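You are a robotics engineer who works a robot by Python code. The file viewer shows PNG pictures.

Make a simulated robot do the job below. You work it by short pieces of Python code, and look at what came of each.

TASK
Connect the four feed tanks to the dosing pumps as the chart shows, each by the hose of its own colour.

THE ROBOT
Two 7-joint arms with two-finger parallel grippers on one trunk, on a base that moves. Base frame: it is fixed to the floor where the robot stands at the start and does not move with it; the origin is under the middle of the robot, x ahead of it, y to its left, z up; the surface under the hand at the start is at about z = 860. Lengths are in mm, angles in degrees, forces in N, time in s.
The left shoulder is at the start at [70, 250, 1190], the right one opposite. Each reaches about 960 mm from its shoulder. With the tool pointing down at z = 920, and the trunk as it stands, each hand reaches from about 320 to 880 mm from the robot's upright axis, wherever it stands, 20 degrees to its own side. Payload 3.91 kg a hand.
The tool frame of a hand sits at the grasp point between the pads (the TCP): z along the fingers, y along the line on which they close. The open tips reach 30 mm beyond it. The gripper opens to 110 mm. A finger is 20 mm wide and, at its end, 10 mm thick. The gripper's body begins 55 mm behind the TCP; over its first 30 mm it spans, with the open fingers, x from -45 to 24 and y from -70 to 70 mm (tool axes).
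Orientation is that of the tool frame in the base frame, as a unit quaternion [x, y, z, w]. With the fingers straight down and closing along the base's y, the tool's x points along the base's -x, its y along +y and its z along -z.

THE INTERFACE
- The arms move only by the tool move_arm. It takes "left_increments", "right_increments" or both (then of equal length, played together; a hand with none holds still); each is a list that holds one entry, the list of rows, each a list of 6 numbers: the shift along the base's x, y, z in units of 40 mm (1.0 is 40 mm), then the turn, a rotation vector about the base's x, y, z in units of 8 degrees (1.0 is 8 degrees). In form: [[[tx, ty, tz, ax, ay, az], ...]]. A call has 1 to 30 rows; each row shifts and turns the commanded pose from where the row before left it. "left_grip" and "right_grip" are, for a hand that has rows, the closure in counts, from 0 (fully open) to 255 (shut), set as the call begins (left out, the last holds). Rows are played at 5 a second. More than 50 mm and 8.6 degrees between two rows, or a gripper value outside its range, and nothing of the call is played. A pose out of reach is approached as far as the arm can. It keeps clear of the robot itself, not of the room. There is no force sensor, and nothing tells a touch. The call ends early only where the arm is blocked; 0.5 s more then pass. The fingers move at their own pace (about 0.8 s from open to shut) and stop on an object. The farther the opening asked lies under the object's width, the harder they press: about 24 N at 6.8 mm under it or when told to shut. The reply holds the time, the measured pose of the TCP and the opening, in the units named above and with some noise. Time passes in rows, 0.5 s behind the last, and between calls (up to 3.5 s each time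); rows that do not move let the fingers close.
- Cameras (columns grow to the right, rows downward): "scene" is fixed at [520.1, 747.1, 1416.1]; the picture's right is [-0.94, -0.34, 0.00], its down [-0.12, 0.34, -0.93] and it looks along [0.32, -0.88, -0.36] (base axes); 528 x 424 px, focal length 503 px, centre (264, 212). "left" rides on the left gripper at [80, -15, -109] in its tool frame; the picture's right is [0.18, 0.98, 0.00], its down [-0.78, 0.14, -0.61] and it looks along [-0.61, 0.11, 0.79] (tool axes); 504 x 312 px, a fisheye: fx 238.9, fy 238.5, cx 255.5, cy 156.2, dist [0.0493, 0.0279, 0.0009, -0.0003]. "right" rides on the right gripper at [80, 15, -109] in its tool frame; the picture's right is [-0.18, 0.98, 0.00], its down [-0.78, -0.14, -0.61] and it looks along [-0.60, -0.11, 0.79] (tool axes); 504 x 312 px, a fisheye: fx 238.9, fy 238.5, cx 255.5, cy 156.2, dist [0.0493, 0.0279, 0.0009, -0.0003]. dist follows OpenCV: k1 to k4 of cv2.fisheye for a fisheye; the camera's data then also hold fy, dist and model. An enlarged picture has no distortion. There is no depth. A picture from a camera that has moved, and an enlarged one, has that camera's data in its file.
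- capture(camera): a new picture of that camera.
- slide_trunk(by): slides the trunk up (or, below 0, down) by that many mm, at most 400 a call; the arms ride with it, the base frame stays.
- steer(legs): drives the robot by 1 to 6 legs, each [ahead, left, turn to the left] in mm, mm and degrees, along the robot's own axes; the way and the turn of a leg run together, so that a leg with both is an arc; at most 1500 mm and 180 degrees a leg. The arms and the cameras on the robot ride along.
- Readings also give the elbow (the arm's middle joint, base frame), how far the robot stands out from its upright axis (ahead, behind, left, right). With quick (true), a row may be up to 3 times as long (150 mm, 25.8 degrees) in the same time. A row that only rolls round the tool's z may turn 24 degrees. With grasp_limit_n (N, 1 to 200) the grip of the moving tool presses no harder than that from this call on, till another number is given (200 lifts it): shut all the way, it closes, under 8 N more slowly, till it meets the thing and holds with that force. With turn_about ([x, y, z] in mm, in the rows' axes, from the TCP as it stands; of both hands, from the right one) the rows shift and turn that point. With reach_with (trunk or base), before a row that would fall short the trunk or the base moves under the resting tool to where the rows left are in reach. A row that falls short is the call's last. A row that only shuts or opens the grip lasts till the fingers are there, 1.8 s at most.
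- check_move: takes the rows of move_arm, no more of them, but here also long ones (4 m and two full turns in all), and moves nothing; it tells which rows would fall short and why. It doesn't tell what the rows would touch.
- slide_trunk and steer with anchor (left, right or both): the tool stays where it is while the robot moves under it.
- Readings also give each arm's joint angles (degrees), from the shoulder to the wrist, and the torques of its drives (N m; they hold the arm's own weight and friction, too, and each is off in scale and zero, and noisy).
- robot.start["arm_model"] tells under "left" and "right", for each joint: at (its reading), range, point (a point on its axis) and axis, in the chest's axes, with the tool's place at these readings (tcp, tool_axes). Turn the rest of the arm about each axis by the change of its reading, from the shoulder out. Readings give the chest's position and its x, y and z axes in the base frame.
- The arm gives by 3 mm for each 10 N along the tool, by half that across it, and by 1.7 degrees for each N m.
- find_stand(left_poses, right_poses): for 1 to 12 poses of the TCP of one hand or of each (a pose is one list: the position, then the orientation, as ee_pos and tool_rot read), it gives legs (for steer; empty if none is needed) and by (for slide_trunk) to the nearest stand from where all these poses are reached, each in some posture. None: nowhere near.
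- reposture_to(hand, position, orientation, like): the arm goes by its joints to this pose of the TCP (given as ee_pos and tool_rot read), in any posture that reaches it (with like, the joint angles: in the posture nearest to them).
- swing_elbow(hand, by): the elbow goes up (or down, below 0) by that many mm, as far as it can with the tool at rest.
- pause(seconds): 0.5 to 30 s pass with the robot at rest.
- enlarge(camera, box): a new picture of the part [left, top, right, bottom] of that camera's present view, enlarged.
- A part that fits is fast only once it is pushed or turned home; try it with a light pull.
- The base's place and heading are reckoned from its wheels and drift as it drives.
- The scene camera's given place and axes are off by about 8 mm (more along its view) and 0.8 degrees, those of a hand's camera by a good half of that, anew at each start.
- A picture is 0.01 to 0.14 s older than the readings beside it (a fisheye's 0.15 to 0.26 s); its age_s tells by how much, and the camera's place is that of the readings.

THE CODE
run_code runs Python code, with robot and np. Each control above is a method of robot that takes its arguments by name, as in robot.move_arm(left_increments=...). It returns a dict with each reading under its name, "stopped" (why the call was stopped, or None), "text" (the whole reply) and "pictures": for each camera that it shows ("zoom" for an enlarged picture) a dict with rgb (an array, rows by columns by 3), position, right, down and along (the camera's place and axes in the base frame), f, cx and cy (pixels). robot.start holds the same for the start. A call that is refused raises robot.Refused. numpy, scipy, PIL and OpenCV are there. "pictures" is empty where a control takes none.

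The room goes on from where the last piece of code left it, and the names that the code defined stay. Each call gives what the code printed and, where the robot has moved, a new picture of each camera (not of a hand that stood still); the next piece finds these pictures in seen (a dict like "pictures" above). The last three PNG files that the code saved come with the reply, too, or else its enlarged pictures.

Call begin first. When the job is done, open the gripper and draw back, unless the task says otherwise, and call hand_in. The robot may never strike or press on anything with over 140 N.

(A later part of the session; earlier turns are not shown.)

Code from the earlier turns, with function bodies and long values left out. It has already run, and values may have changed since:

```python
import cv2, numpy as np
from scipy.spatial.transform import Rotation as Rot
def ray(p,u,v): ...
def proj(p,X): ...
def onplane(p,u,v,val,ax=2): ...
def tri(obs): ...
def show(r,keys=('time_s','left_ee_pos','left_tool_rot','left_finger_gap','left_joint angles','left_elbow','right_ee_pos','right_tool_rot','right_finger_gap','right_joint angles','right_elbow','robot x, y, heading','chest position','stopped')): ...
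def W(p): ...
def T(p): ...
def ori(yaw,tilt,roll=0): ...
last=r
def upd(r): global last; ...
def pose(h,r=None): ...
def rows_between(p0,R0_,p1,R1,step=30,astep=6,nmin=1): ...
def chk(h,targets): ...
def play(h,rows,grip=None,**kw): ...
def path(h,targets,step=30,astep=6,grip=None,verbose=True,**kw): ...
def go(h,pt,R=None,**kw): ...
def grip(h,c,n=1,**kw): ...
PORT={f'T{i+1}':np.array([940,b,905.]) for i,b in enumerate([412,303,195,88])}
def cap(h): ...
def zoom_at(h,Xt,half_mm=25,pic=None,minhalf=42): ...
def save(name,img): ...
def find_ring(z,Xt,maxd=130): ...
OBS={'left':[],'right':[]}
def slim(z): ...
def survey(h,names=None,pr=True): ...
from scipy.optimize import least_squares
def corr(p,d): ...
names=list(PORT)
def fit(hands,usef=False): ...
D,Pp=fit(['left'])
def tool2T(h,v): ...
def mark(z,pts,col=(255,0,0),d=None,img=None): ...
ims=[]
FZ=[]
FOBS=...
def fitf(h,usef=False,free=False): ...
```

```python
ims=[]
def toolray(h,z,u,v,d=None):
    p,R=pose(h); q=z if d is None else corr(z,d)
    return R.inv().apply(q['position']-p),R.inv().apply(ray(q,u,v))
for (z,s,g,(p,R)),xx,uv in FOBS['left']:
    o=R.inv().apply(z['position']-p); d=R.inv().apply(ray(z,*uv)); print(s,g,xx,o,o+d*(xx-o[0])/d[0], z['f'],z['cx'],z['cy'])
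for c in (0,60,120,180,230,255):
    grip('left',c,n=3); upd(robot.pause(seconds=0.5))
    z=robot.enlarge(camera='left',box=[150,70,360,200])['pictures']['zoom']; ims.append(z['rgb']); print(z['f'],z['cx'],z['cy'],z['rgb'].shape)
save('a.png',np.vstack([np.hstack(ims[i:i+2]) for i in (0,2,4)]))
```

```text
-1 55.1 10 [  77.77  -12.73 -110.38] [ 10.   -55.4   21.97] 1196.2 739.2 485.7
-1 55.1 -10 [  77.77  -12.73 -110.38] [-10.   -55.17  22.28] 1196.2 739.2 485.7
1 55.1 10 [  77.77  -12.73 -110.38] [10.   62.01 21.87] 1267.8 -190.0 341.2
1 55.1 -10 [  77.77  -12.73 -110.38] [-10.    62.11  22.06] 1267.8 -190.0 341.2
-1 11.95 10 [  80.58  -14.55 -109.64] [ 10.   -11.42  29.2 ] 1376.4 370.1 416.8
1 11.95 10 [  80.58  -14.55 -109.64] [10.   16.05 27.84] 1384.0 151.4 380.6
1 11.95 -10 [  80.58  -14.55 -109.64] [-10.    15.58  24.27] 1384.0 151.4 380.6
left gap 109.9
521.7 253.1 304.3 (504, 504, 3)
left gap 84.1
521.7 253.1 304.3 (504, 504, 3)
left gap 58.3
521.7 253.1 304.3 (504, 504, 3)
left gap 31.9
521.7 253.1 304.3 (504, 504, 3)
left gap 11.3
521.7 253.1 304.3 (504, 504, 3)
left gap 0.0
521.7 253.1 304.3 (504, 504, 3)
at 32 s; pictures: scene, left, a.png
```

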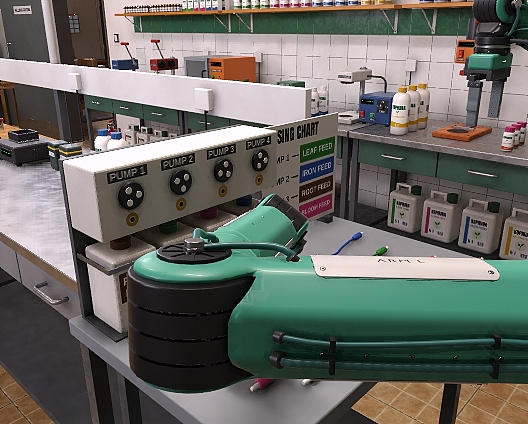

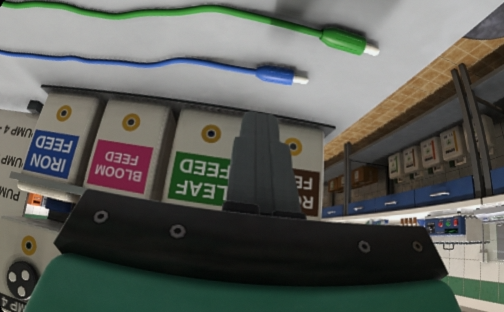

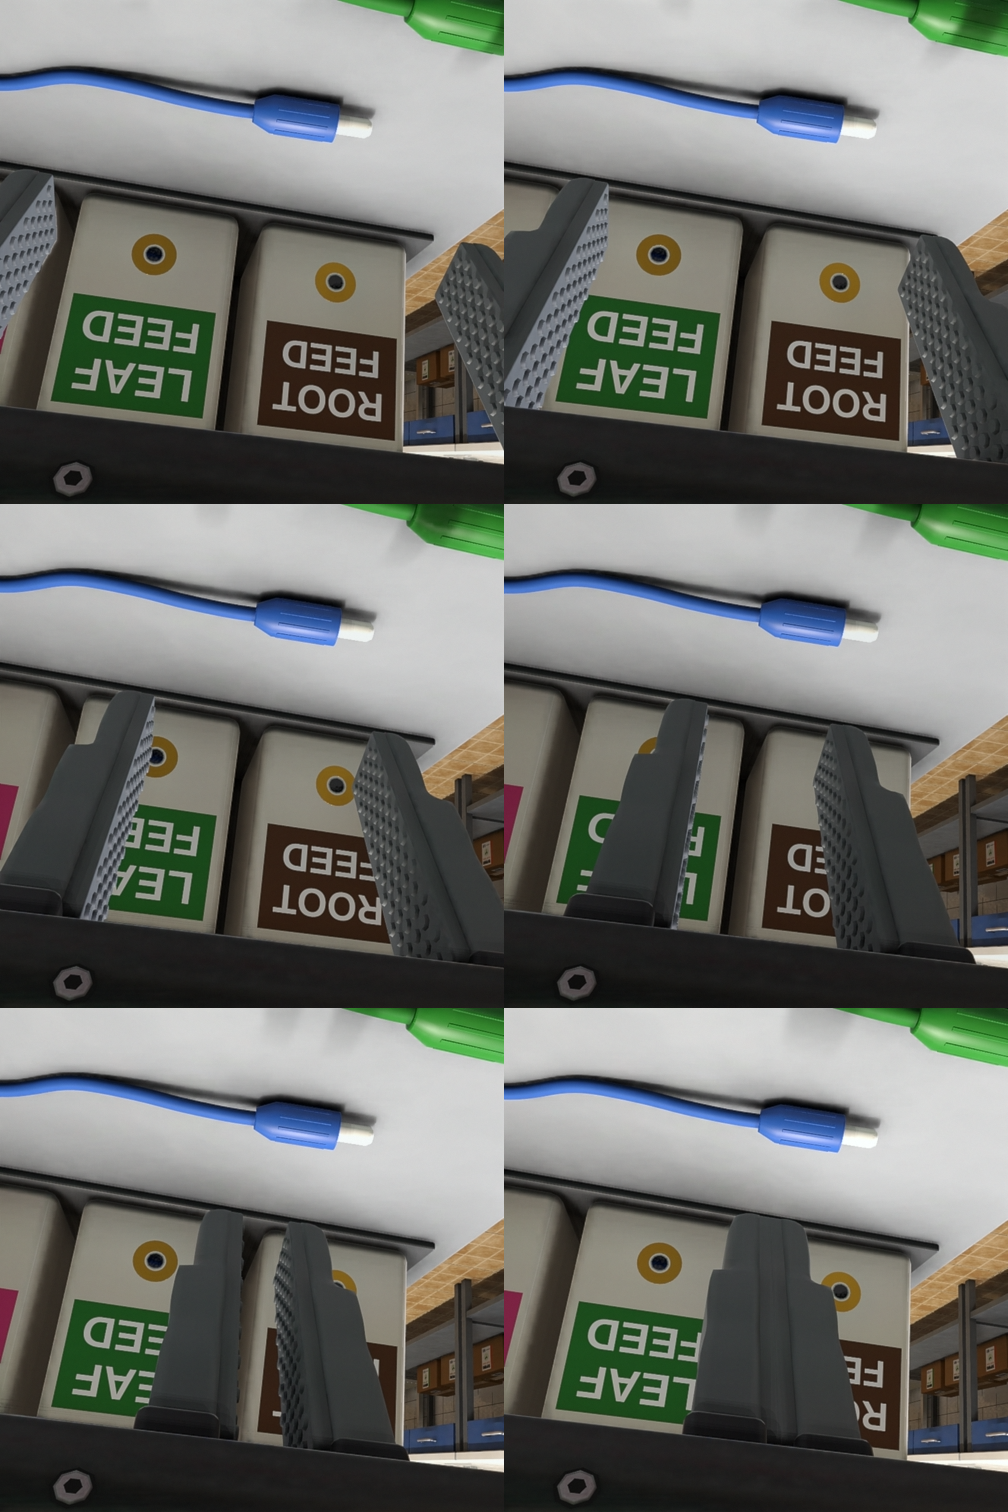

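```python
grip('left',120,n=2)
for i in range(8):
    r=upd(robot.pause(seconds=0.5)); p,R=pose('left'); z=cap('left')
    M=np.array([z['right'],z['down'],z['along']]).T
    print(r['time_s'],r['left_ee_pos'],r['left_tool_rot'],z['position'],R.inv().apply(z['position']-p),R.inv().apply(z['along'])*100,z['along']*1000)
print(FZ[0][3][0],FZ[0][3][1].as_quat()*1000,FZ[0][0]['position'],FZ[0][0]['along']*1000)
print(FZ[2][3][0],FZ[2][3][1].as_quat()*1000,FZ[2][0]['position'],FZ[2][0]['along']*1000)
```

```text
left gap 57.9
33.5 [851.5, 47.8, 977.8] [0.175, 0.938, -0.055, 0.295] [ 728.9   82.4 1022. ] [  78.7   -11.93 -108.84] [-60.51  10.73  78.89] [ 922.7 -241.6 -300.5]
34.0 [851.5, 47.8, 977.8] [0.175, 0.938, -0.055, 0.295] [ 728.9   82.4 1021.9] [  78.76  -11.93 -108.76] [-60.51  10.73  78.88] [ 922.6 -241.6 -300.5]
34.5 [851.5, 47.8, 977.8] [0.175, 0.938, -0.055, 0.295] [ 728.9   82.4 1022. ] [  78.7   -11.93 -108.84] [-60.51  10.73  78.88] [ 922.6 -241.6 -300.5]
35.0 [851.5, 47.8, 977.8] [0.175, 0.938, -0.055, 0.295] [ 728.9   82.4 1022. ] [  78.7   -11.93 -108.84] [-60.51  10.74  78.89] [ 922.7 -241.5 -300.5]
35.5 [851.5, 47.8, 977.8] [0.175, 0.938, -0.055, 0.295] [ 728.9   82.4 1022. ] [  78.7   -11.93 -108.84] [-60.51  10.74  78.89] [ 922.7 -241.5 -300.5]
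36.0 [851.5, 47.8, 977.8] [0.175, 0.938, -0.055, 0.295] [ 728.9   82.4 1022. ] [  78.7   -11.93 -108.84] [-60.51  10.74  78.89] [ 922.7 -241.5 -300.5]
36.5 [851.5, 47.8, 977.8] [0.175, 0.938, -0.055, 0.295] [ 728.9   82.4 1022. ] [  78.7   -11.93 -108.84] [-60.51  10.74  78.89] [ 922.7 -241.5 -300.5]
37.0 [851.5, 47.8, 977.8] [0.175, 0.938, -0.055, 0.295] [ 728.9   82.4 1022. ] [  78.7   -11.93 -108.84] [-60.51  10.74  78.89] [ 922.7 -241.5 -300.5]
[852.8  47.3 976.3] [177.   937.98 -55.   292.99] [ 730.1   81.6 1022.8] [ 921.5 -241.4 -304.4]
[854.3  48.3 977.8] [175.96 937.76 -56.99 293.93] [ 729.1   81.7 1021.8] [ 922.6 -240.  -301.9]
at 37 s; pictures: scene, left
```

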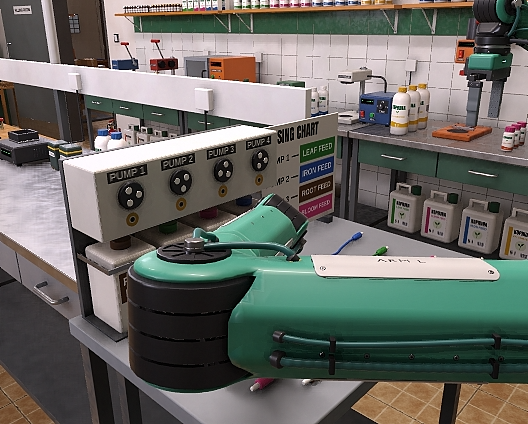

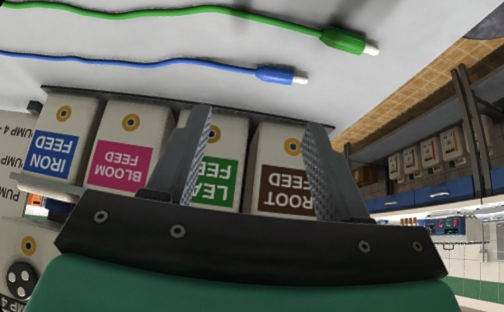

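```python
PAIR={'left':[],'right':[]}
def camM(z):
    M=np.array([z['right'],z['down'],z['along']],float).T; U,_,Vt=np.linalg.svd(M); return U@Vt
for i in range(8):
    play('left',[[0.]*6]); p,R=pose('left')
    z=robot.enlarge(camera='left',box=[250,105,334,189])['pictures']['zoom']; b=find_ring(z,PORT['T1'])
    PAIR['left'].append((p,R,z['position'],camM(z)))
    print(T(p),T(z['position']),T(z['along'])*1000,b[1],b[2],last['left_joint angles'])
```

```text
Traceback (most recent call last):
  File "code14", line 9, in <module>
    print(T(p),T(z['position']),T(z['along'])*1000,b[1],b[2],last['left_joint angles'])
                                                   ~^^^
TypeError: 'NoneType' object is not subscriptable
at 37 s; pictures: scene, 153_zoom.png
```

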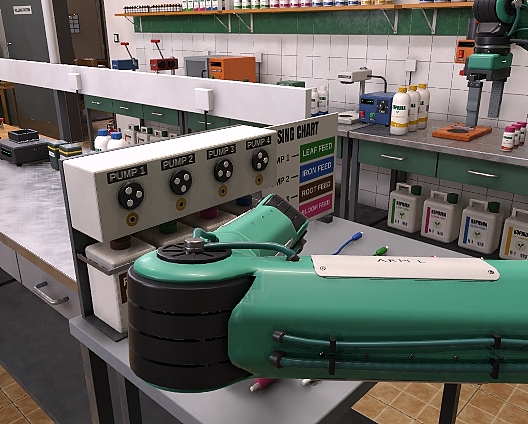

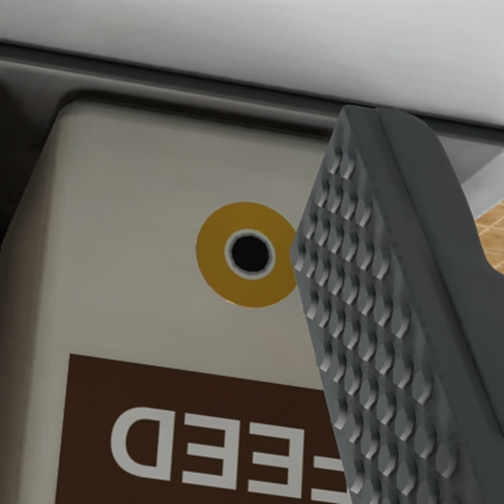

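```python
grip('left',0,n=2)
for i in range(10):
    if i<5: play('left',[[0.]*6])
    else: play('left',[[0,0,0.25,0,0,0],[0,0,0,0,0,0],[0,0,-0.25,0,0,0],[0,0,0,0,0,0]])
    p,R=pose('left')
    z=robot.enlarge(camera='left',box=[250,105,334,189])['pictures']['zoom']; b=find_ring(z,PORT['T1'])
    PAIR['left'].append((p,R,z['position'],camM(z)))
    print(T(p),T(z['position']),T(z['along'])*1000,b[1],b[2],last['left_joint angles'])
```

```text
left gap 109.6
[777.91 349.81 977.9 ] [ 651.34  337.97 1021.6 ] [ 947.5   105.57 -301.5 ] [248.85 254.54] [953.94 422.61 904.27] [93.4, 45.5, -102.4, 108.6, -124.9, 66.3, -106.8]
[777.91 349.81 977.9 ] [ 651.34  337.97 1021.6 ] [ 947.54  105.47 -301.5 ] [248.73 254.59] [953.94 422.58 904.29] [93.4, 45.5, -102.4, 108.6, -124.9, 66.3, -106.8]
[777.91 349.81 977.8 ] [ 651.34  337.97 1021.6 ] [ 947.54  105.47 -301.6 ] [248.75 254.77] [953.94 422.59 904.3 ] [93.4, 45.5, -102.4, 108.6, -124.9, 66.3, -106.8]
[777.91 349.81 977.8 ] [ 651.34  337.97 1021.6 ] [ 947.5   105.57 -301.6 ] [248.82 254.87] [953.94 422.61 904.32] [93.4, 45.5, -102.4, 108.6, -124.9, 66.3, -106.8]
[777.91 349.81 977.9 ] [ 651.34  337.97 1021.6 ] [ 947.5   105.57 -301.5 ] [248.8  254.91] [953.94 422.6  904.33] [93.4, 45.5, -102.4, 108.6, -124.9, 66.3, -106.8]
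[778.2 349.6 977.5] [ 651.55  337.72 1021.2 ] [ 947.71  105.86 -301.  ] [249.39 259.24] [953.94 422.56 905.31] [93.9, 45.3, -103.3, 108.5, -124.8, 65.8, -106.5]
[779.65 349.73 978.2 ] [ 652.82  336.07 1022.6 ] [ 947.6   106.14 -301.5 ] [254.11 239.23] [953.94 421.57 901.64] [93.9, 45.2, -103.0, 108.4, -124.6, 66.0, -106.7]
[779.7  349.32 978.3 ] [ 652.91  335.57 1022.7 ] [ 947.6   106.14 -301.4 ] [256.24 250.4 ] [953.94 421.72 904.58] [93.8, 45.2, -102.8, 108.3, -124.6, 66.1, -106.7]
[779.47 350.2  978.4 ] [ 652.91  338.36 1023.3 ] [ 946.85  105.31 -304.  ] [250.42 241.71] [953.94 422.73 902.29] [93.6, 45.3, -102.7, 108.5, -124.7, 66.1, -106.8]
[780.82 349.75 977.6 ] [ 654.4   338.39 1022.5 ] [ 948.42  104.85 -299.4 ] [247.26 249.98] [953.94 421.39 906.01] [93.5, 45.4, -102.5, 108.3, -124.7, 66.1, -107.1]
at 45 s; pictures: scene, left, 171_zoom.png, 173_zoom.png, 175_zoom.png
```

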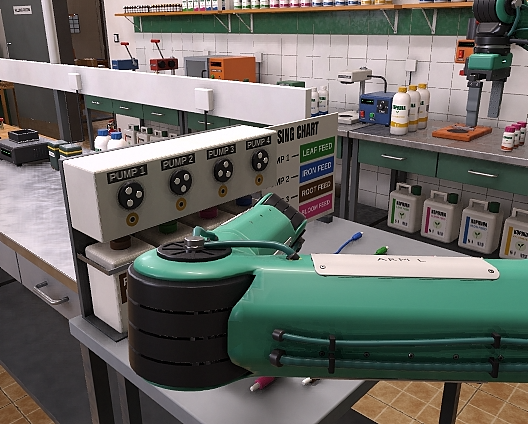

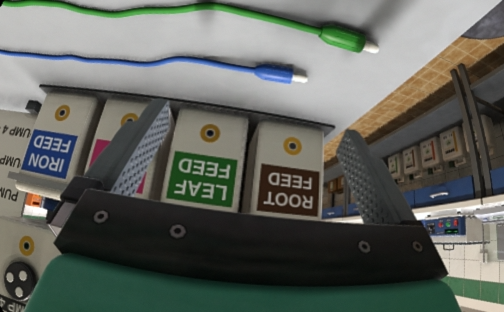

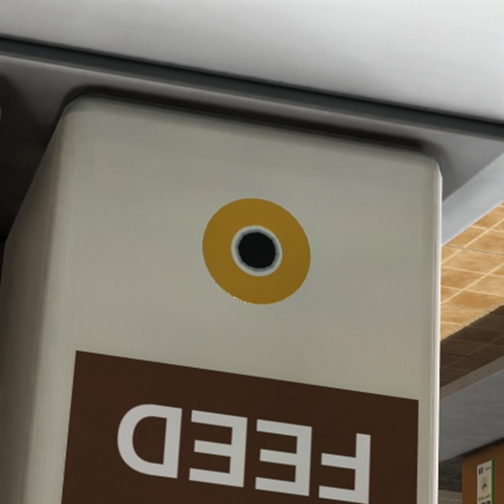

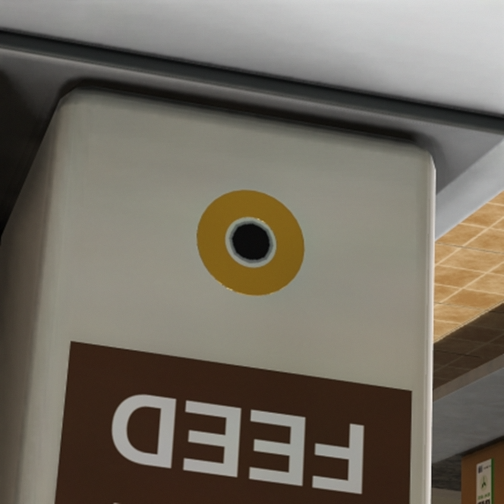

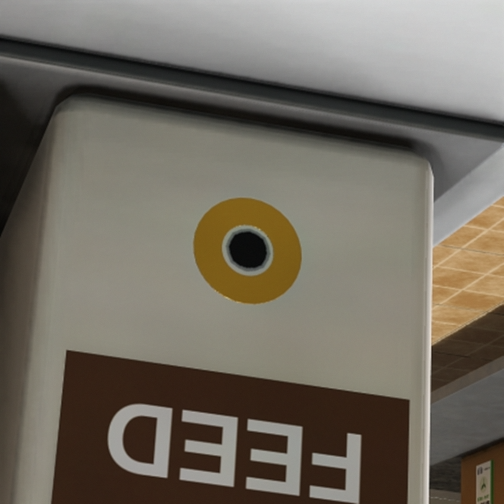

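```python
def sight():
    p,R=pose('left')
    z=robot.enlarge(camera='left',box=[250,105,334,189])['pictures']['zoom']; b=find_ring(z,PORT['T1'])
    PAIR['left'].append((p,R,z['position'],camM(z)))
    print(last['time_s'],T(p),T(z['position']),T(z['along'])*1000,b[1],b[2],last['chest position'])
for i in range(5):
    s=1 if i%2 else -1
    play('left',[[0,0,0.25*s,0,0,0],[0,0,0,0,0,0],[0,0,-0.25*s,0,0,0],[0,0,0,0,0,0]]); sight()
    upd(robot.pause(seconds=0.7)); sight()
    upd(robot.pause(seconds=1)); sight(); print()
save('a.png',np.zeros((8,8,3)))
```

```text
46.6 [780.83 353.08 980.9 ] [ 653.25  338.59 1024.3 ] [ 947.64  104.65 -301.8 ] [246.01 239.3 ] [953.94 421.43 903.75] [166.8, 93.6, 1187.5]
47.3 [780.68 352.91 981.1 ] [ 653.19  338.46 1024.4 ] [ 947.77  104.6  -301.4 ] [247.05 239.53] [953.94 421.53 903.99] [166.7, 93.6, 1187.5]
48.3 [780.68 352.91 981.  ] [ 653.1   338.43 1024.4 ] [ 947.67  104.56 -301.5 ] [246.94 239.77] [953.94 421.51 903.99] [166.7, 93.6, 1187.5]

49.2 [780.12 352.7  978.8 ] [ 653.26  339.67 1023.9 ] [ 947.17  105.87 -302.8 ] [244.57 236.35] [953.94 422.58 902.28] [166.9, 93.6, 1187.5]
49.9 [780.06 352.57 979.2 ] [ 653.21  339.54 1024.2 ] [ 947.3   105.81 -302.3 ] [246.75 246.13] [953.94 423.12 905.2 ] [166.7, 93.6, 1187.5]
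50.9 [780.06 352.57 979.2 ] [ 653.21  339.54 1024.2 ] [ 947.3   105.81 -302.2 ] [246.96 245.57] [953.94 423.15 905.06] [166.7, 93.6, 1187.5]

52.0 [777.61 351.41 977.2 ] [ 650.    337.56 1021.9 ] [ 947.6   106.14 -301.4 ] [246.04 256.41] [953.94 422.09 904.65] [167.1, 93.1, 1185.5]
52.7 [777.67 351.54 977.3 ] [ 650.06  337.69 1022.  ] [ 947.55  106.55 -301.5 ] [245.89 253.18] [953.94 422.25 903.89] [167.1, 93.2, 1185.5]
53.7 [777.67 351.54 977.3 ] [ 650.06  337.69 1022.  ] [ 947.46  106.51 -301.5 ] [245.68 253.31] [953.94 422.19 903.9 ] [167.1, 93.2, 1185.5]

54.8 [779.24 352.47 978.2 ] [ 652.14  338.7  1022.5 ] [ 947.13  105.42 -303.1 ] [245.71 246.51] [953.94 422.24 903.05] [167.1, 93.2, 1185.5]
55.5 [779.37 352.41 978.3 ] [ 652.14  338.7  1022.7 ] [ 947.2   105.24 -303.1 ] [246.11 245.76] [953.94 422.24 903.02] [167.1, 93.2, 1185.5]
56.5 [779.37 352.41 978.3 ] [ 652.14  338.7  1022.7 ] [ 947.11  105.2  -303.1 ] [246.29 245.62] [953.94 422.28 902.98] [167.1, 93.2, 1185.5]

57.5 [778.95 352.68 978.4 ] [ 651.12  338.84 1022.6 ] [ 947.74  105.23 -301.4 ] [245.67 252.39] [953.94 422.57 904.74] [167.1, 93.2, 1185.5]
58.2 [778.82 352.73 978.4 ] [ 651.08  338.94 1022.7 ] [ 947.57  105.38 -301.6 ] [243.74 248.36] [953.94 422.22 903.81] [167.1, 93.2, 1185.5]
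59.2 [778.82 352.73 978.4 ] [ 651.08  338.94 1022.6 ] [ 947.57  105.38 -301.6 ] [243.57 248.71] [953.94 422.18 903.77] [167.1, 93.2, 1185.5]
at 59 s; pictures: scene, a.png
```

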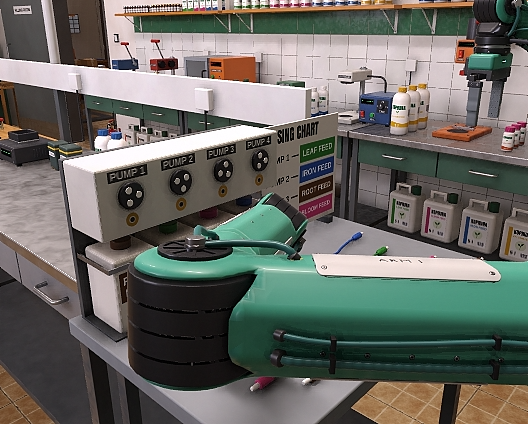

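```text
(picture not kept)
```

```python
def mount(h):
    L=[(R.inv().apply(c-p),R.inv()*Rot.from_matrix(M)) for p,R,c,M in PAIR[h]]
    seenp=set()
    for k,z,uv,(p,R) in OBS[h]:
        if tuple(p) in seenp: continue
        seenp.add(tuple(p)); L.append((R.inv().apply(z['position']-p),R.inv()*Rot.from_matrix(camM(z))))
    print(np.mean([l[0] for l in L],0),np.std([l[0] for l in L],0))
    return Rot.concatenate([l[1] for l in L]).mean()
MR={'left':mount('left')}; print(MR['left'].as_matrix().T*100)
MP={'left':np.array([80,-15,-109.]),'right':np.array([80,15,-109.])}
def intool(h,z):
    q=dict(z); q['position']=MP[h].copy(); q['right'],q['down'],q['along']=MR[h].as_matrix().T; return q
def fit2(hands,pr=True):
    views=sorted({(h,tuple(z['position'])) for h in hands for k,z,uv,_ in OBS[h]}); vi={v:i for i,v in enumerate(views)}
    nh=len(hands); n0=6*nh+24+3
    def res(x):
        o=[]; Pp={k:x[6*nh+3*i:6*nh+3*i+3] for i,k in enumerate(names)}; fy,fz,fx=x[n0-3:n0]
        for i,h in enumerate(hands):
            d=x[6*i:6*i+6]
            for k,z,uv,_ in OBS[h]:
                j=vi[(h,tuple(z['position']))]; q=corr(z,d+x[n0+6*j:n0+6*j+6]); o+=list((proj(q,W(Pp[k]))-uv)/0.6)
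            for (z,s,g,_),xx,uv in FOBS.get(h,[]):
                o+=list((proj(corr(intool(h,z),d),[xx*fx/10,s*(g+fy),fz])-uv)/2)
            o+=list(d[:3]/[4,4,7])+list(d[3:]/0.45)
        o+=[(fy-0.5)/0.7,(fz-30)/1,(fx-10)/0.3]
        o+=list((x[n0:].reshape(-1,6)/[.8,.8,.8,.1,.1,.1]).ravel())
        return np.array(o)
    x0=np.r_[np.zeros(6*nh),np.concatenate([PORT[k] for k in names]),0.5,30,10,np.zeros(6*len(views))]
    s=least_squares(res,x0); x=s.x; sd=np.sqrt(np.diag(np.linalg.inv(s.jac.T@s.jac)))
    D={h:x[6*i:6*i+6] for i,h in enumerate(hands)}; Pp={k:x[6*nh+3*i:6*nh+3*i+3] for i,k in enumerate(names)}
    print('chi rms',np.sqrt(np.mean(s.fun**2)),'max',np.abs(s.fun).max(),D,'sd',sd[:6*nh+3],'finger',x[n0-3:n0])
    for k in names: print(k,Pp[k])
    print(x[n0:].reshape(-1,6))
    return D,Pp
D,Pp=fit2(['left'])
```

```text
[  79.13  -13.68 -108.87] [0.66 1.06 0.68]
[[ 17.87  98.39   0.01]
 [-77.56  14.1  -61.53]
 [-60.54  10.99  78.83]]
chi rms 0.5834701287728108 max 3.970420364268108 {'left': array([-0.68, -4.01, 13.63, -0.2 , -0.16, -0.09])} sd [0.46 0.71 0.89 0.16 0.17 0.1  1.34 0.85 1.19] finger [ 0.64 29.67  9.85]
T1 [955.3  418.41 902.1 ]
T2 [952.59 308.56 902.2 ]
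T3 [949.84 198.7  902.32]
T4 [947.03  89.04 902.54]
P1 [ 955.06  418.65 1087.94]
P2 [ 952.32  308.71 1087.99]
P3 [ 949.51  198.87 1088.08]
P4 [ 946.68   89.18 1088.23]
[[-0.27 -0.12 -0.34  0.01 -0.   -0.01]
 [ 0.13  0.51 -0.31  0.02  0.02 -0.04]
 [-0.38 -0.16  0.04 -0.01 -0.01  0.07]
 [ 0.65 -0.54  1.03 -0.04  0.03  0.  ]
 [-0.02 -0.21 -0.26  0.02 -0.01 -0.02]
 [ 0.28  0.21  0.41 -0.03  0.05 -0.03]
 [-0.15  0.24 -0.6  -0.01 -0.05  0.07]]
at 59 s; pictures: none, as the robot has not moved
```

```python
for k in names: PORT[k]=Pp[k].copy()
FACE=-1.44
def cpose(h,z=None):
    z=z or cap(h); R=Rot.from_matrix(camM(z))*MR[h].inv(); return z['position']-R.apply(MP[h]),R
CMD={}
def path(h,targets,step=30,astep=6,grip=None,verbose=True,settle=0.6,**kw):
    p,R=CMD.get(h) or pose(h); rows=[]
    for pt,Rt in targets:
        pw=W(pt); Rt=R if Rt is None else Rt
        rows+=rows_between(p,R,pw,Rt,step,astep); p,R=pw,Rt
    out=play(h,rows,grip,**kw); bad=out['stopped']
    if settle: out=upd(robot.pause(seconds=settle))
    p1,R1=pose(h)
    if bad or np.linalg.norm(p1-p)>8:
        CMD.pop(h,None); print('!! not reached',T(p1),T(p),bad); raise RuntimeError('not reached')
    CMD[h]=(p,R)
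    if verbose: print(h,'at',T(p1),'err',T(p1-p),'rot err',T((R1*R.inv()).as_rotvec(degrees=True)),'gap',out[h+'_finger_gap'],'q',out[h+'_joint angles'],'t',out['time_s'])
    return out
# best estimate of the present commanded pose: mean of the repeated readings
CMD['left']=(np.mean([q[0] for q in PAIR['left']],0),Rot.concatenate([q[1] for q in PAIR['left']]).mean())
CON={'blueL':[852,376,870],'greenL':[788,416,870],'pinkL':[665,389,870],'brownL':[608,318,870],'blueR':[873,-233,870],'greenR':[772,-192,870],'pinkR':[653,-222,870],'brownR':[566,-283,870]}
go('left',[760,390,1000],ori(0,0))
VA={k:zoom_at('left',CON[k],half_mm=45) for k in ('blueL','greenL')}
go('left',[840,370,960],ori(0,-15))
VB={k:zoom_at('left',CON[k],half_mm=45) for k in ('blueL','greenL')}
save('a.png',np.vstack([np.hstack([V[k]['rgb'] for k in V]) for V in (VA,VB)]))
```

```text
left at [ 759.17  392.21 1002.7 ] err [-0.83  2.21  2.7 ] rot err [-0.18 -0.27  0.02] gap 109.6 q [97.6, 43.0, -99.7, 91.7, -84.8, 84.9, -131.6] t 61.3
left at [839.68 371.38 962.6 ] err [-0.32  1.38  2.6 ] rot err [ 0.06 -0.03  0.19] gap 109.6 q [91.9, 24.8, -100.9, 56.6, -75.4, 95.0, -148.6] t 63.9
at 64 s; pictures: scene, left, a.png
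```

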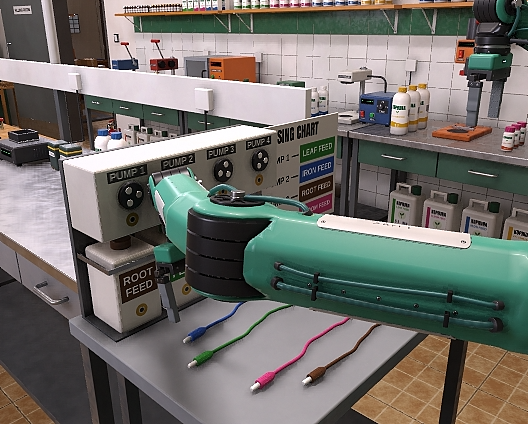

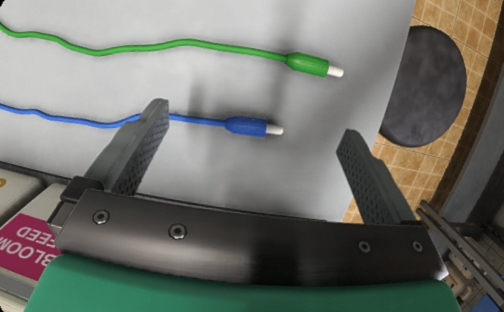

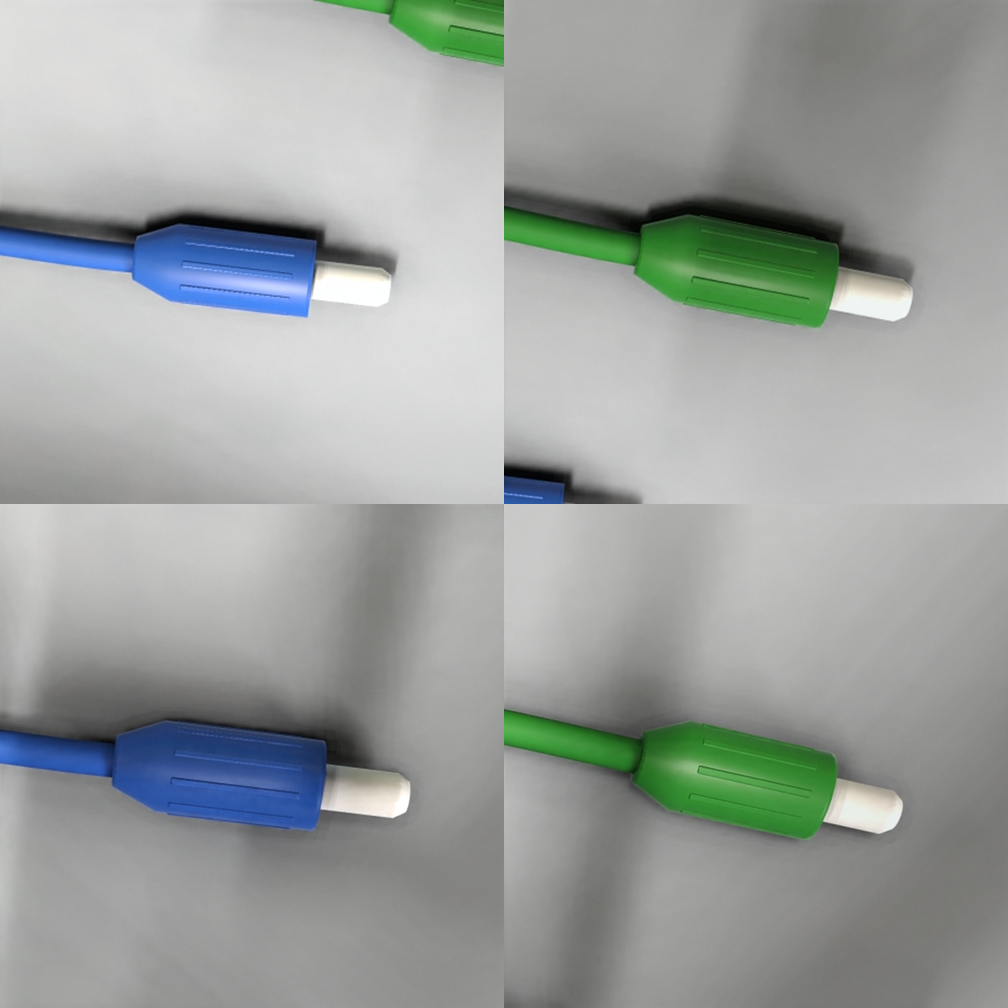

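```python
go('left',[700,380,1020],ori(0,5))
dl=D['left']
A={k:corr(VA[k],dl) for k in VA}; B={k:corr(VB[k],dl) for k in VB}
for n,k,ua,ub in [('tip','blueL',(390,287),(407,796-504)),('rear','blueL',(133,257),(114,760-504)),('tip','greenL',(909-504,301),(900-504,812-504)),('rear','greenL',(637-504,249),(639-504,758-504))]:
    X,e=tri([(A[k],*ua),(B[k],*ub)]); print(k,n,T(X),e)
for zz in (869,):
  for n,uv in dict(tip=(407,796),tipu=(398,773),tipd=(396,818),nipu=(327,766),nipd=(322,811),shu=(325,741),shd=(317,829),tapu=(166,720),tapd=(160,811),rearu=(117,737),reard=(112,783),hoseu=(100,742),hosed=(100,775)).items():
    print(n,T(onplane(B['blueL'],uv[0],uv[1]-504,zz)))
VC={k:zoom_at('left',CON[k],half_mm=45) for k in ('pinkL','brownL')}
```

```text
left at [ 699.03  380.05 1023.  ] err [-0.97  0.05  3.  ] rot err [ 0.24 -0.09  0.01] gap 109.6 q [100.9, 48.4, -100.2, 107.0, -88.3, 83.3, -121.5] t 66.7
blueL tip [852.12 402.41 868.57] [array([-0., -0.]), array([0.1, 0. ])]
blueL rear [853.7  350.09 869.44] [array([1.8, 0.6]), array([-2.1, -0.8])]
greenL tip [789.83 444.6  868.79] [array([1. , 0.6]), array([-1. , -0.5])]
greenL rear [789.3  392.36 867.85] [array([2., 1.]), array([-2. , -0.9])]
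tip [851.99 402.31 869.  ]
tipu [848.13 399.81 869.  ]
tipd [856.32 401.26 869.  ]
nipu [848.93 387.2  869.  ]
nipd [857.17 387.92 869.  ]
shu [844.59 385.98 869.  ]
shd [860.62 387.69 869.  ]
tapu [845.46 358.32 869.  ]
tapd [861.79 359.59 869.  ]
rearu [849.78 350.45 869.  ]
reard [858.07 350.63 869.  ]
hoseu [851.13 347.68 869.  ]
hosed [856.97 348.39 869.  ]
at 67 s; pictures: scene, left, 224_zoom.png
```

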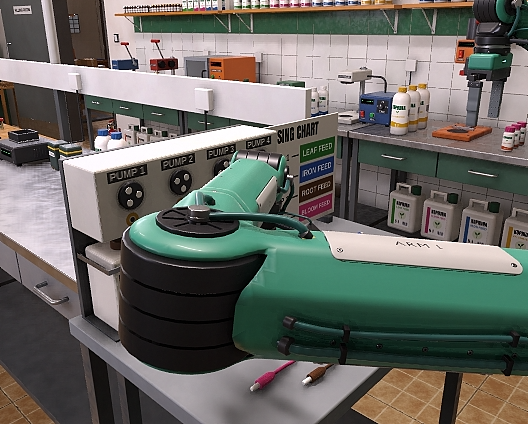

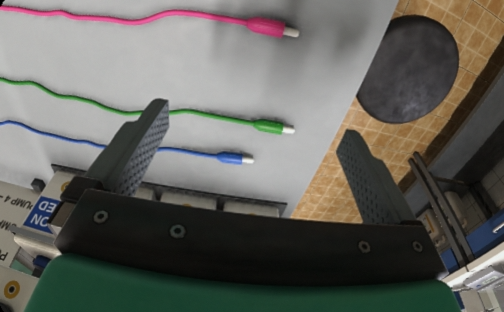

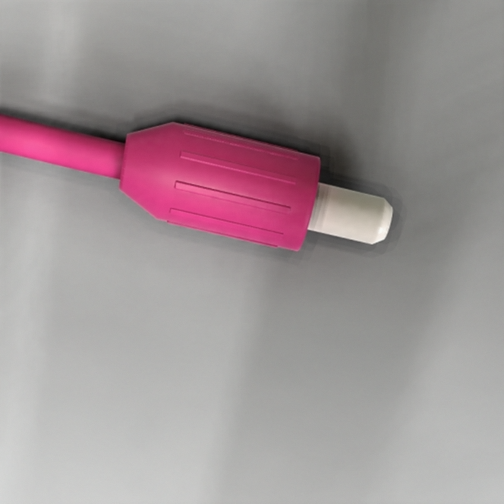

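```python
go('left',[680,500,1080],ori(0,10))
def survey(h,names_=None,pr=False):
    p=cap(h); n=[]
    PAIR[h].append((*pose(h),p['position'],camM(p)))
    for k in names_ or PORT:
        uv=proj(p,W(PORT[k]))
        if not(15<uv[0]<490 and 12<uv[1]<215): continue
        z=zoom_at(h,PORT[k],pic=p)
        if z is None: continue
        b=find_ring(z,PORT[k])
        if b is None: continue
        OBS[h].append((k,slim(z),b[1],pose(h))); n.append(k)
        if pr: print(k,b[2],'r %.2f res %.2f'%(b[3],b[4]))
    print(n)
for pt,R in [([740,50,1170],ori(15,35)),([780,200,1130],ori(0,35)),([780,200,1100],ori(-15,42)),([800,20,1120],ori(25,30)),([800,140,980],ori(0,35)),([830,0,980],ori(40,35))]:
    go('right',pt,R); survey('right')
ims=[];FZR=[]
for c in (0,180):
    grip('right',c,n=3); upd(robot.pause(seconds=0.5)); g=last['right_finger_gap']/2; row=[]
    for s in (-1,1):
        z=zoom_at('right',tool2T('right',[0,s*g,20]),half_mm=20); FZR.append((z,s,g,pose('right')))
        row.append(z['rgb'])
    ims.append(np.hstack(row))
save('a.png',np.vstack(ims))
```

```text
left at [ 679.62  501.78 1080.1 ] err [-0.38  1.78  0.1 ] rot err [-0.15  0.06  0.06] gap 109.6 q [105.2, 65.1, -96.4, 110.3, -88.4, 87.6, -134.6] t 68.9
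right at [ 738.45   49.1  1171.7 ] err [-1.55 -0.9   1.7 ] rot err [-0.01  0.28 -0.35] gap 109.7 q [109.1, 36.4, -90.9, 108.9, -102.0, 76.6, -119.5] t 72.7
['T1', 'T2', 'T3', 'T4', 'P1', 'P3', 'P4']
right at [ 778.45  202.74 1132.6 ] err [-1.55  2.74  2.6 ] rot err [-0.01 -0.03 -0.02] gap 109.7 q [106.1, 10.4, -94.4, 89.4, -108.8, 82.1, -99.1] t 75.0
['T1', 'T2', 'T3', 'T4', 'P1', 'P3', 'P4']
right at [ 777.9   201.67 1102.8 ] err [-2.1   1.67  2.8 ] rot err [ 0.02  0.2  -0.18] gap 109.7 q [105.5, 6.2, -99.4, 89.6, -116.2, 88.6, -80.6] t 76.6
['T2', 'T3', 'T4', 'P1', 'P3', 'P4']
right at [ 797.6    23.92 1121.2 ] err [-2.4   3.92  1.2 ] rot err [-0.02 -0.18 -0.11] gap 109.7 q [104.0, 37.1, -93.6, 98.2, -97.0, 69.0, -141.2] t 79.0
['T1', 'T2', 'T3', 'T4', 'P4']
right at [798.26 141.36 981.4 ] err [-1.74  1.36  1.4 ] rot err [-0.15 -0.06  0.05] gap 109.7 q [94.9, 17.6, -102.6, 94.0, -121.9, 72.3, -95.4] t 81.4
['T1', 'T2', 'T3', 'T4']
right at [828.06  -0.16 981.5 ] err [-1.94 -0.16  1.5 ] rot err [-0.06  0.06 -0.18] gap 109.7 q [93.8, 40.4, -102.9, 93.8, -98.3, 45.4, -162.1] t 83.8
['T3', 'T4']
right gap 109.7
right gap 32.8
at 87 s; pictures: scene, right, left, a.png
```

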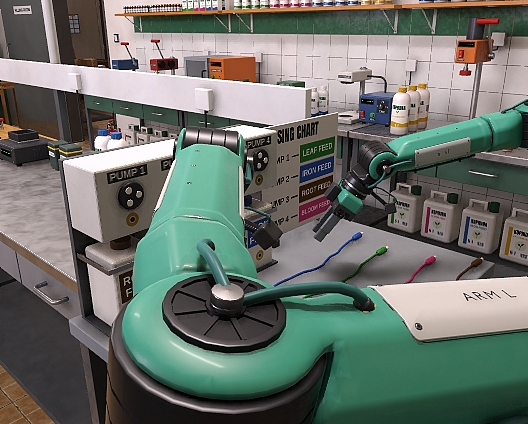

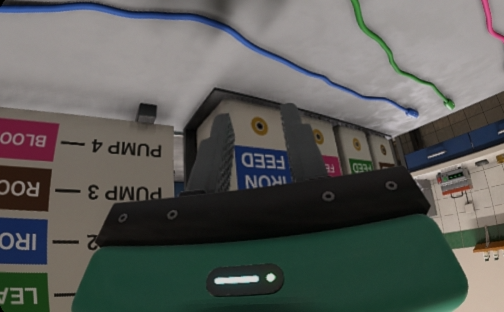

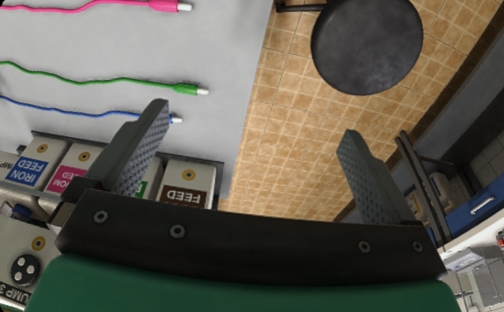

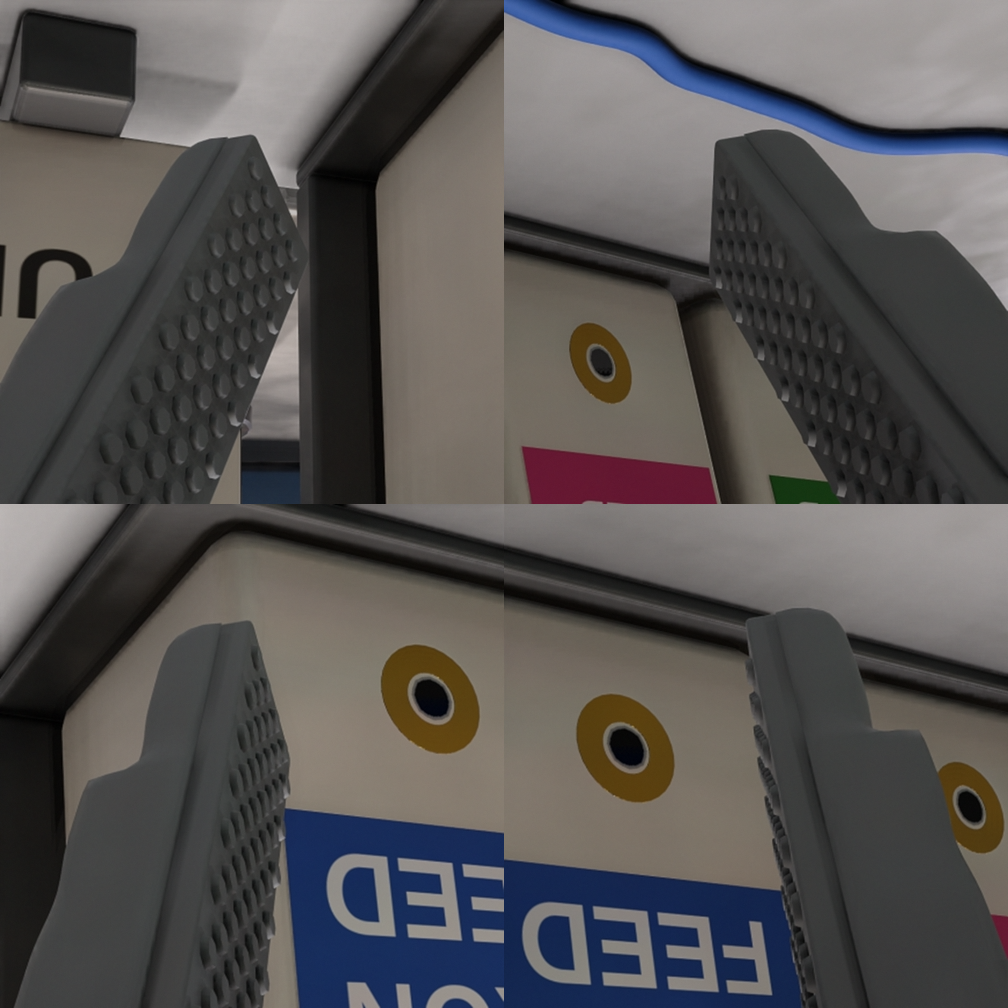

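```python
FOBS['right']=[(FZR[0],10,(256,137)),(FZR[0],-10,(305,263)),(FZR[1],10,(212,141)),(FZR[1],-10,(205,280)),(FZR[2],10,(250,117)),(FZR[2],-10,(291,266)),(FZR[3],10,(243,116))]
MR['right']=mount('right'); print(MR['right'].as_matrix().T*100)
D,Pp=fit2(['left','right'])
```

```text
[  80.84   13.6  -108.43] [0.25 0.67 0.9 ]
[[-17.87  98.39   0.05]
 [-77.57 -14.06 -61.53]
 [-60.53 -11.04  78.83]]
chi rms 0.6319591484195394 max 3.574672602027249 {'left': array([-1.09, -4.02, 13.39, -0.19, -0.03, -0.02]), 'right': array([-1.98,  2.29, -0.98,  0.09,  0.22,  0.23])} sd [0.34 0.62 0.79 0.12 0.12 0.07 0.37 0.64 0.82 0.12 0.12 0.08 0.98 0.67 0.91] finger [ 0.77 29.7   9.9 ]
T1 [956.38 418.86 900.58]
T2 [953.83 308.4  900.53]
T3 [951.21 197.93 900.46]
T4 [948.63  87.64 900.45]
P1 [ 956.19  418.77 1087.43]
P2 [ 953.68  308.24 1087.31]
P3 [ 950.88  197.77 1087.25]
P4 [ 948.47   87.41 1087.09]
[[-1.13 -1.04 -0.17  0.09 -0.07 -0.01]
 [-1.15 -0.1  -0.52  0.04 -0.03 -0.04]
 [-1.78 -0.85  0.22 -0.02 -0.05  0.07]
 [-0.29 -0.75  0.95 -0.04 -0.01  0.  ]
 [-0.15 -0.88 -0.12  0.08 -0.01 -0.01]
 [-0.02 -0.24  0.46 -0.02  0.02 -0.02]
 [-0.54  0.05 -0.51 -0.   -0.07  0.07]
 [ 1.07  0.31 -0.16 -0.01  0.09  0.03]
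 [ 0.57  0.43  0.42 -0.07 -0.01 -0.01]
 [ 0.35 -0.02 -0.02 -0.    0.03  0.01]
 [ 1.34  0.28 -0.04 -0.03  0.08  0.  ]
 [ 1.06  0.88 -0.97 -0.02  0.01 -0.04]
 [ 1.3   0.41 -0.77  0.03  0.05  0.03]]
at 87 s; pictures: none, as the robot has not moved
```

```python
for k in names: PORT[k]=Pp[k].copy()
FACE=-1.35
HUE={'blue':(100,122),'green':(42,75),'pink':(155,176),'brown':(4,20)}
def cmask(img,col,smin=None):
    hsv=cv2.cvtColor(cv2.GaussianBlur(img,(3,3),0),cv2.COLOR_RGB2HSV); lo,hi=HUE[col]
    smin=smin or (80 if col=='brown' else 100)
    m=((hsv[...,0]>=lo)&(hsv[...,0]<=hi)&(hsv[...,1]>smin)&(hsv[...,2]>25)).astype(np.uint8)
    return cv2.morphologyEx(cv2.morphologyEx(m,cv2.MORPH_OPEN,np.ones((3,3))),cv2.MORPH_CLOSE,np.ones((5,5)))
def projN(p,X):
    q=X-p['position']; z=q@p['along']; return np.c_[p['cx']+p['f']*(q@p['right'])/z,p['cy']+p['f']*(q@p['down'])/z]
BODY=[(-36,4.1),(-28,8.1),(0,8.0)]; NIP=[(0,4),(14.5,4),(16,2.8)]
def circ(S,ax,s,r,n=48):
    e1=np.cross(ax,[0.1,0.2,1]); e1/=np.linalg.norm(e1); e2=np.cross(ax,e1); t=np.linspace(0,2*np.pi,n,endpoint=False)
    return S+s*ax+r*(np.outer(np.cos(t),e1)+np.outer(np.sin(t),e2))
from scipy.spatial import ConvexHull
def hull(q,S,ax,prof):
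    return ConvexHull(projN(q,np.vstack([circ(S,ax,s,r) for s,r in prof])))
def sdist(H,pts): return (pts@H.equations[:,:2].T+H.equations[:,2]).max(1)
def axis(yaw,pitch=0):
    y,p=np.radians([yaw,pitch]); return W([np.cos(y)*np.cos(p),np.sin(y)*np.cos(p),np.sin(p)])
def draw(img,q,S,ax,col=(255,255,0)):
    img=img.copy()
    for prof in (BODY,NIP):
        H=hull(q,S,ax,prof); cv2.polylines(img,[np.round(H.points[H.vertices]*16).astype(np.int32)],True,col,1,cv2.LINE_AA,4)
    return img
def contour(z,col):
    m=cmask(z['rgb'],col); cs,_=cv2.findContours(m,cv2.RETR_EXTERNAL,cv2.CHAIN_APPROX_NONE)
    c=np.vstack([c[:,0,:] for c in cs if len(c)>40]).astype(float); return m,c
ZT=868.3
def fit_table(h,z,col,S0,yaw0,zt=None):
    """shoulder centre (table axes) and yaw of a plug that lies on the table"""
    zt=zt or ZT; q=corr(z,D[h]); m,c=contour(z,col)
    dt=cv2.distanceTransform(m,cv2.DIST_L2,5); ys,xs=np.nonzero(dt>0.8*dt.max())
    mid=T(onplane(q,xs.mean(),ys.mean(),zt)); S1=mid+15*T(axis(yaw0)); x=np.array([S1[0],S1[1],yaw0])
    for thr in (30,12,5):
        d=sdist(hull(q,W([x[0],x[1],zt]),axis(x[2]),BODY),c); cc=c[np.abs(d)<thr]
        x=least_squares(lambda x:sdist(hull(q,W([x[0],x[1],zt]),axis(x[2]),BODY),cc)+0.5,x,loss='soft_l1',f_scale=1.5,diff_step=None,x_scale=1).x
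    S=np.array([x[0],x[1],zt]); d=sdist(hull(q,W(S),axis(x[2]),BODY),cc)+0.5
    print(col,'shoulder',S,'yaw %.1f'%x[2],'n',len(cc),'mean %.2f rms %.2f'%(d.mean(),d.std()))
    return S,x[2],draw(z['rgb'],q,W(S),axis(x[2]))
ims=[]
for V,k in ((VA,'blueL'),(VB,'blueL'),(VB,'greenL'),(VC,'pinkL')):
    S_,y_,im=fit_table('left',V[k],k[:-1],None,90); ims.append(im)
save('a.png',np.vstack([np.hstack(ims[:2]),np.hstack(ims[2:])]))
TILT=35
def grasp_pose(S,yaw,dz=0,back=29):
    return np.array([S[0],S[1],S[2]+24+dz])-back*T(axis(yaw)),ori(yaw,TILT)
go('right',[700,-200,1100],ori(20,20))
pg,Rg=grasp_pose([852.5,386.3,ZT],91.7,dz=45)
print(chk('left',[([740,400,1050],ori(90,TILT)),(pg,Rg),(pg-[0,0,45],Rg)]))
```

```text
blue shoulder [853.23 377.06 868.3 ] yaw 91.8 n 237 mean 0.34 rms 1.50
blue shoulder [852.76 386.45 868.3 ] yaw 92.0 n 518 mean 0.57 rms 1.07
green shoulder [789.88 428.31 868.3 ] yaw 88.8 n 474 mean -1.01 rms 1.02
pink shoulder [669.29 399.33 868.3 ] yaw 89.2 n 486 mean 0.65 rms 0.98
right at [ 698.22 -195.46 1101.1 ] err [-1.78  4.54  1.1 ] rot err [ 0.09 -0.   -0.15] gap 32.8 q [113.6, 65.9, -104.0, 110.9, -86.9, 75.3, -154.9] t 90.3
every row is in reach
at 90 s; pictures: scene, right, a.png
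```

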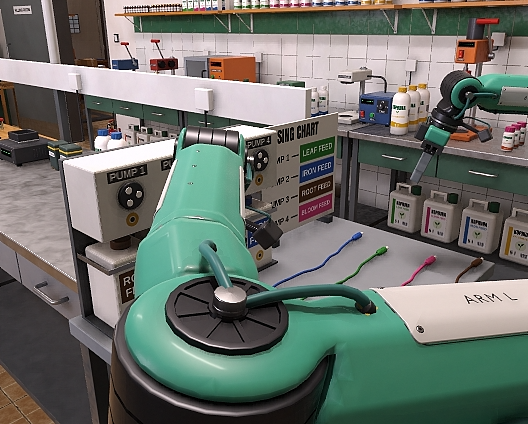

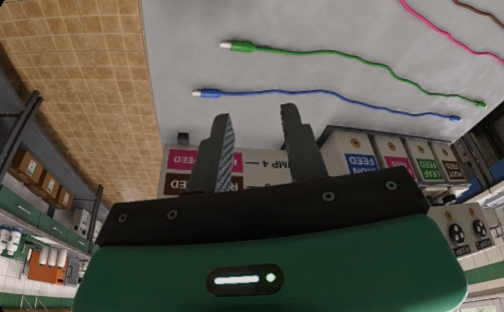

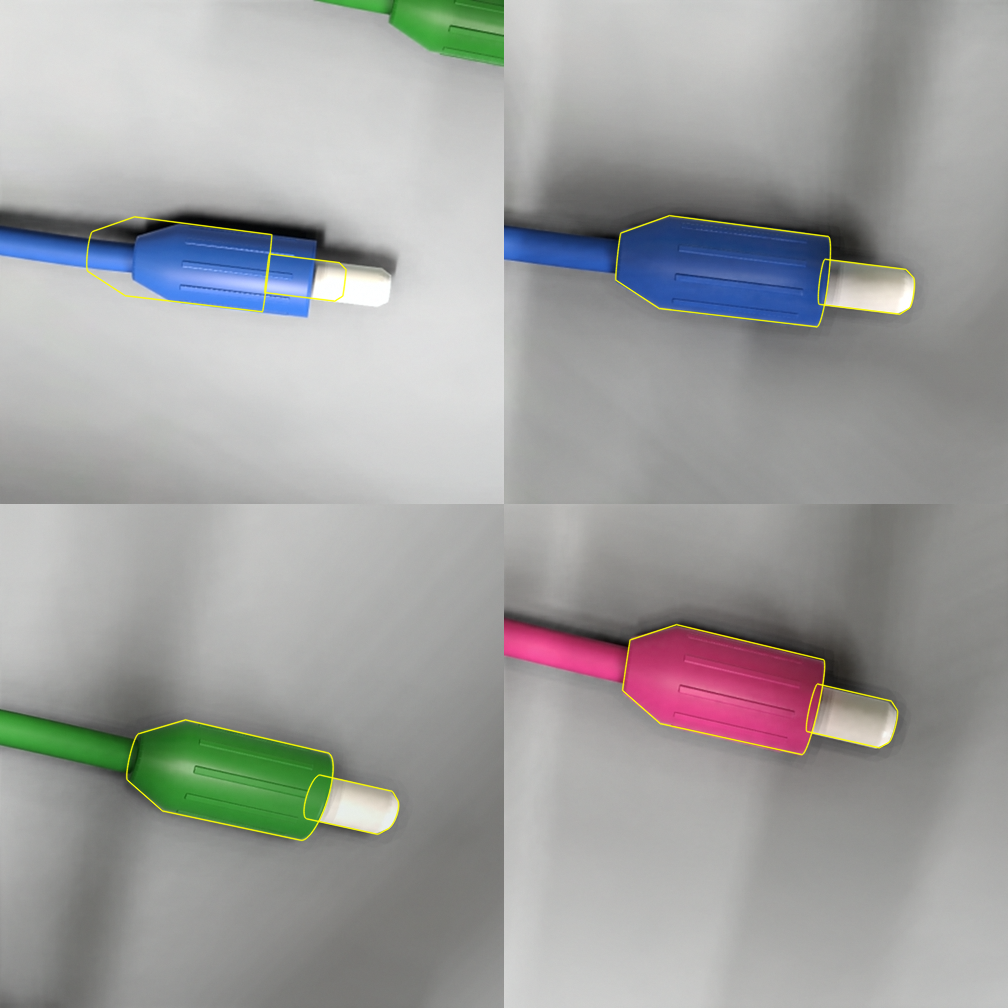

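```python
def cmask(img,col,smin=None):
    hsv=cv2.cvtColor(cv2.GaussianBlur(img,(3,3),0),cv2.COLOR_RGB2HSV); lo,hi=HUE[col]
    smin=smin or (80 if col=='brown' else 110)
    m=((hsv[...,0]>=lo)&(hsv[...,0]<=hi)&(hsv[...,1]>smin)&(hsv[...,2]>(45 if col in('blue','pink') else 25))).astype(np.uint8)
    return cv2.morphologyEx(cv2.morphologyEx(m,cv2.MORPH_OPEN,np.ones((3,3))),cv2.MORPH_CLOSE,np.ones((5,5)))
path('left',[([740,400,1050],ori(90,TILT)),([800,360,pg[2]+10],Rg)],grip=150)
go('left',pg,Rg,step=15)
z=zoom_at('left',[853,372,ZT],half_mm=30)
S_,y_,im=fit_table('left',z,'blue',None,91)
zr=zoom_at('right',[853,330,960],half_mm=170)
save('a.png',np.hstack([im,zr['rgb']]))
```

```text
left at [801.18 360.89 949.6 ] err [1.18 0.89 2.3 ] rot err [ 0.1  -0.12 -0.29] gap 44.9 q [99.4, 19.1, -118.9, 76.0, -94.6, 96.4, -33.8] t 95.7
left at [852.99 354.   939.  ] err [-0.37 -3.31  1.7 ] rot err [ 0.1  -0.12 -0.29] gap 44.9 q [95.9, 13.2, -118.7, 60.7, -95.2, 95.0, -42.2] t 97.5
blue shoulder [853.08 377.95 868.3 ] yaw 91.7 n 318 mean -0.98 rms 1.94
at 98 s; pictures: scene, left, a.png
```

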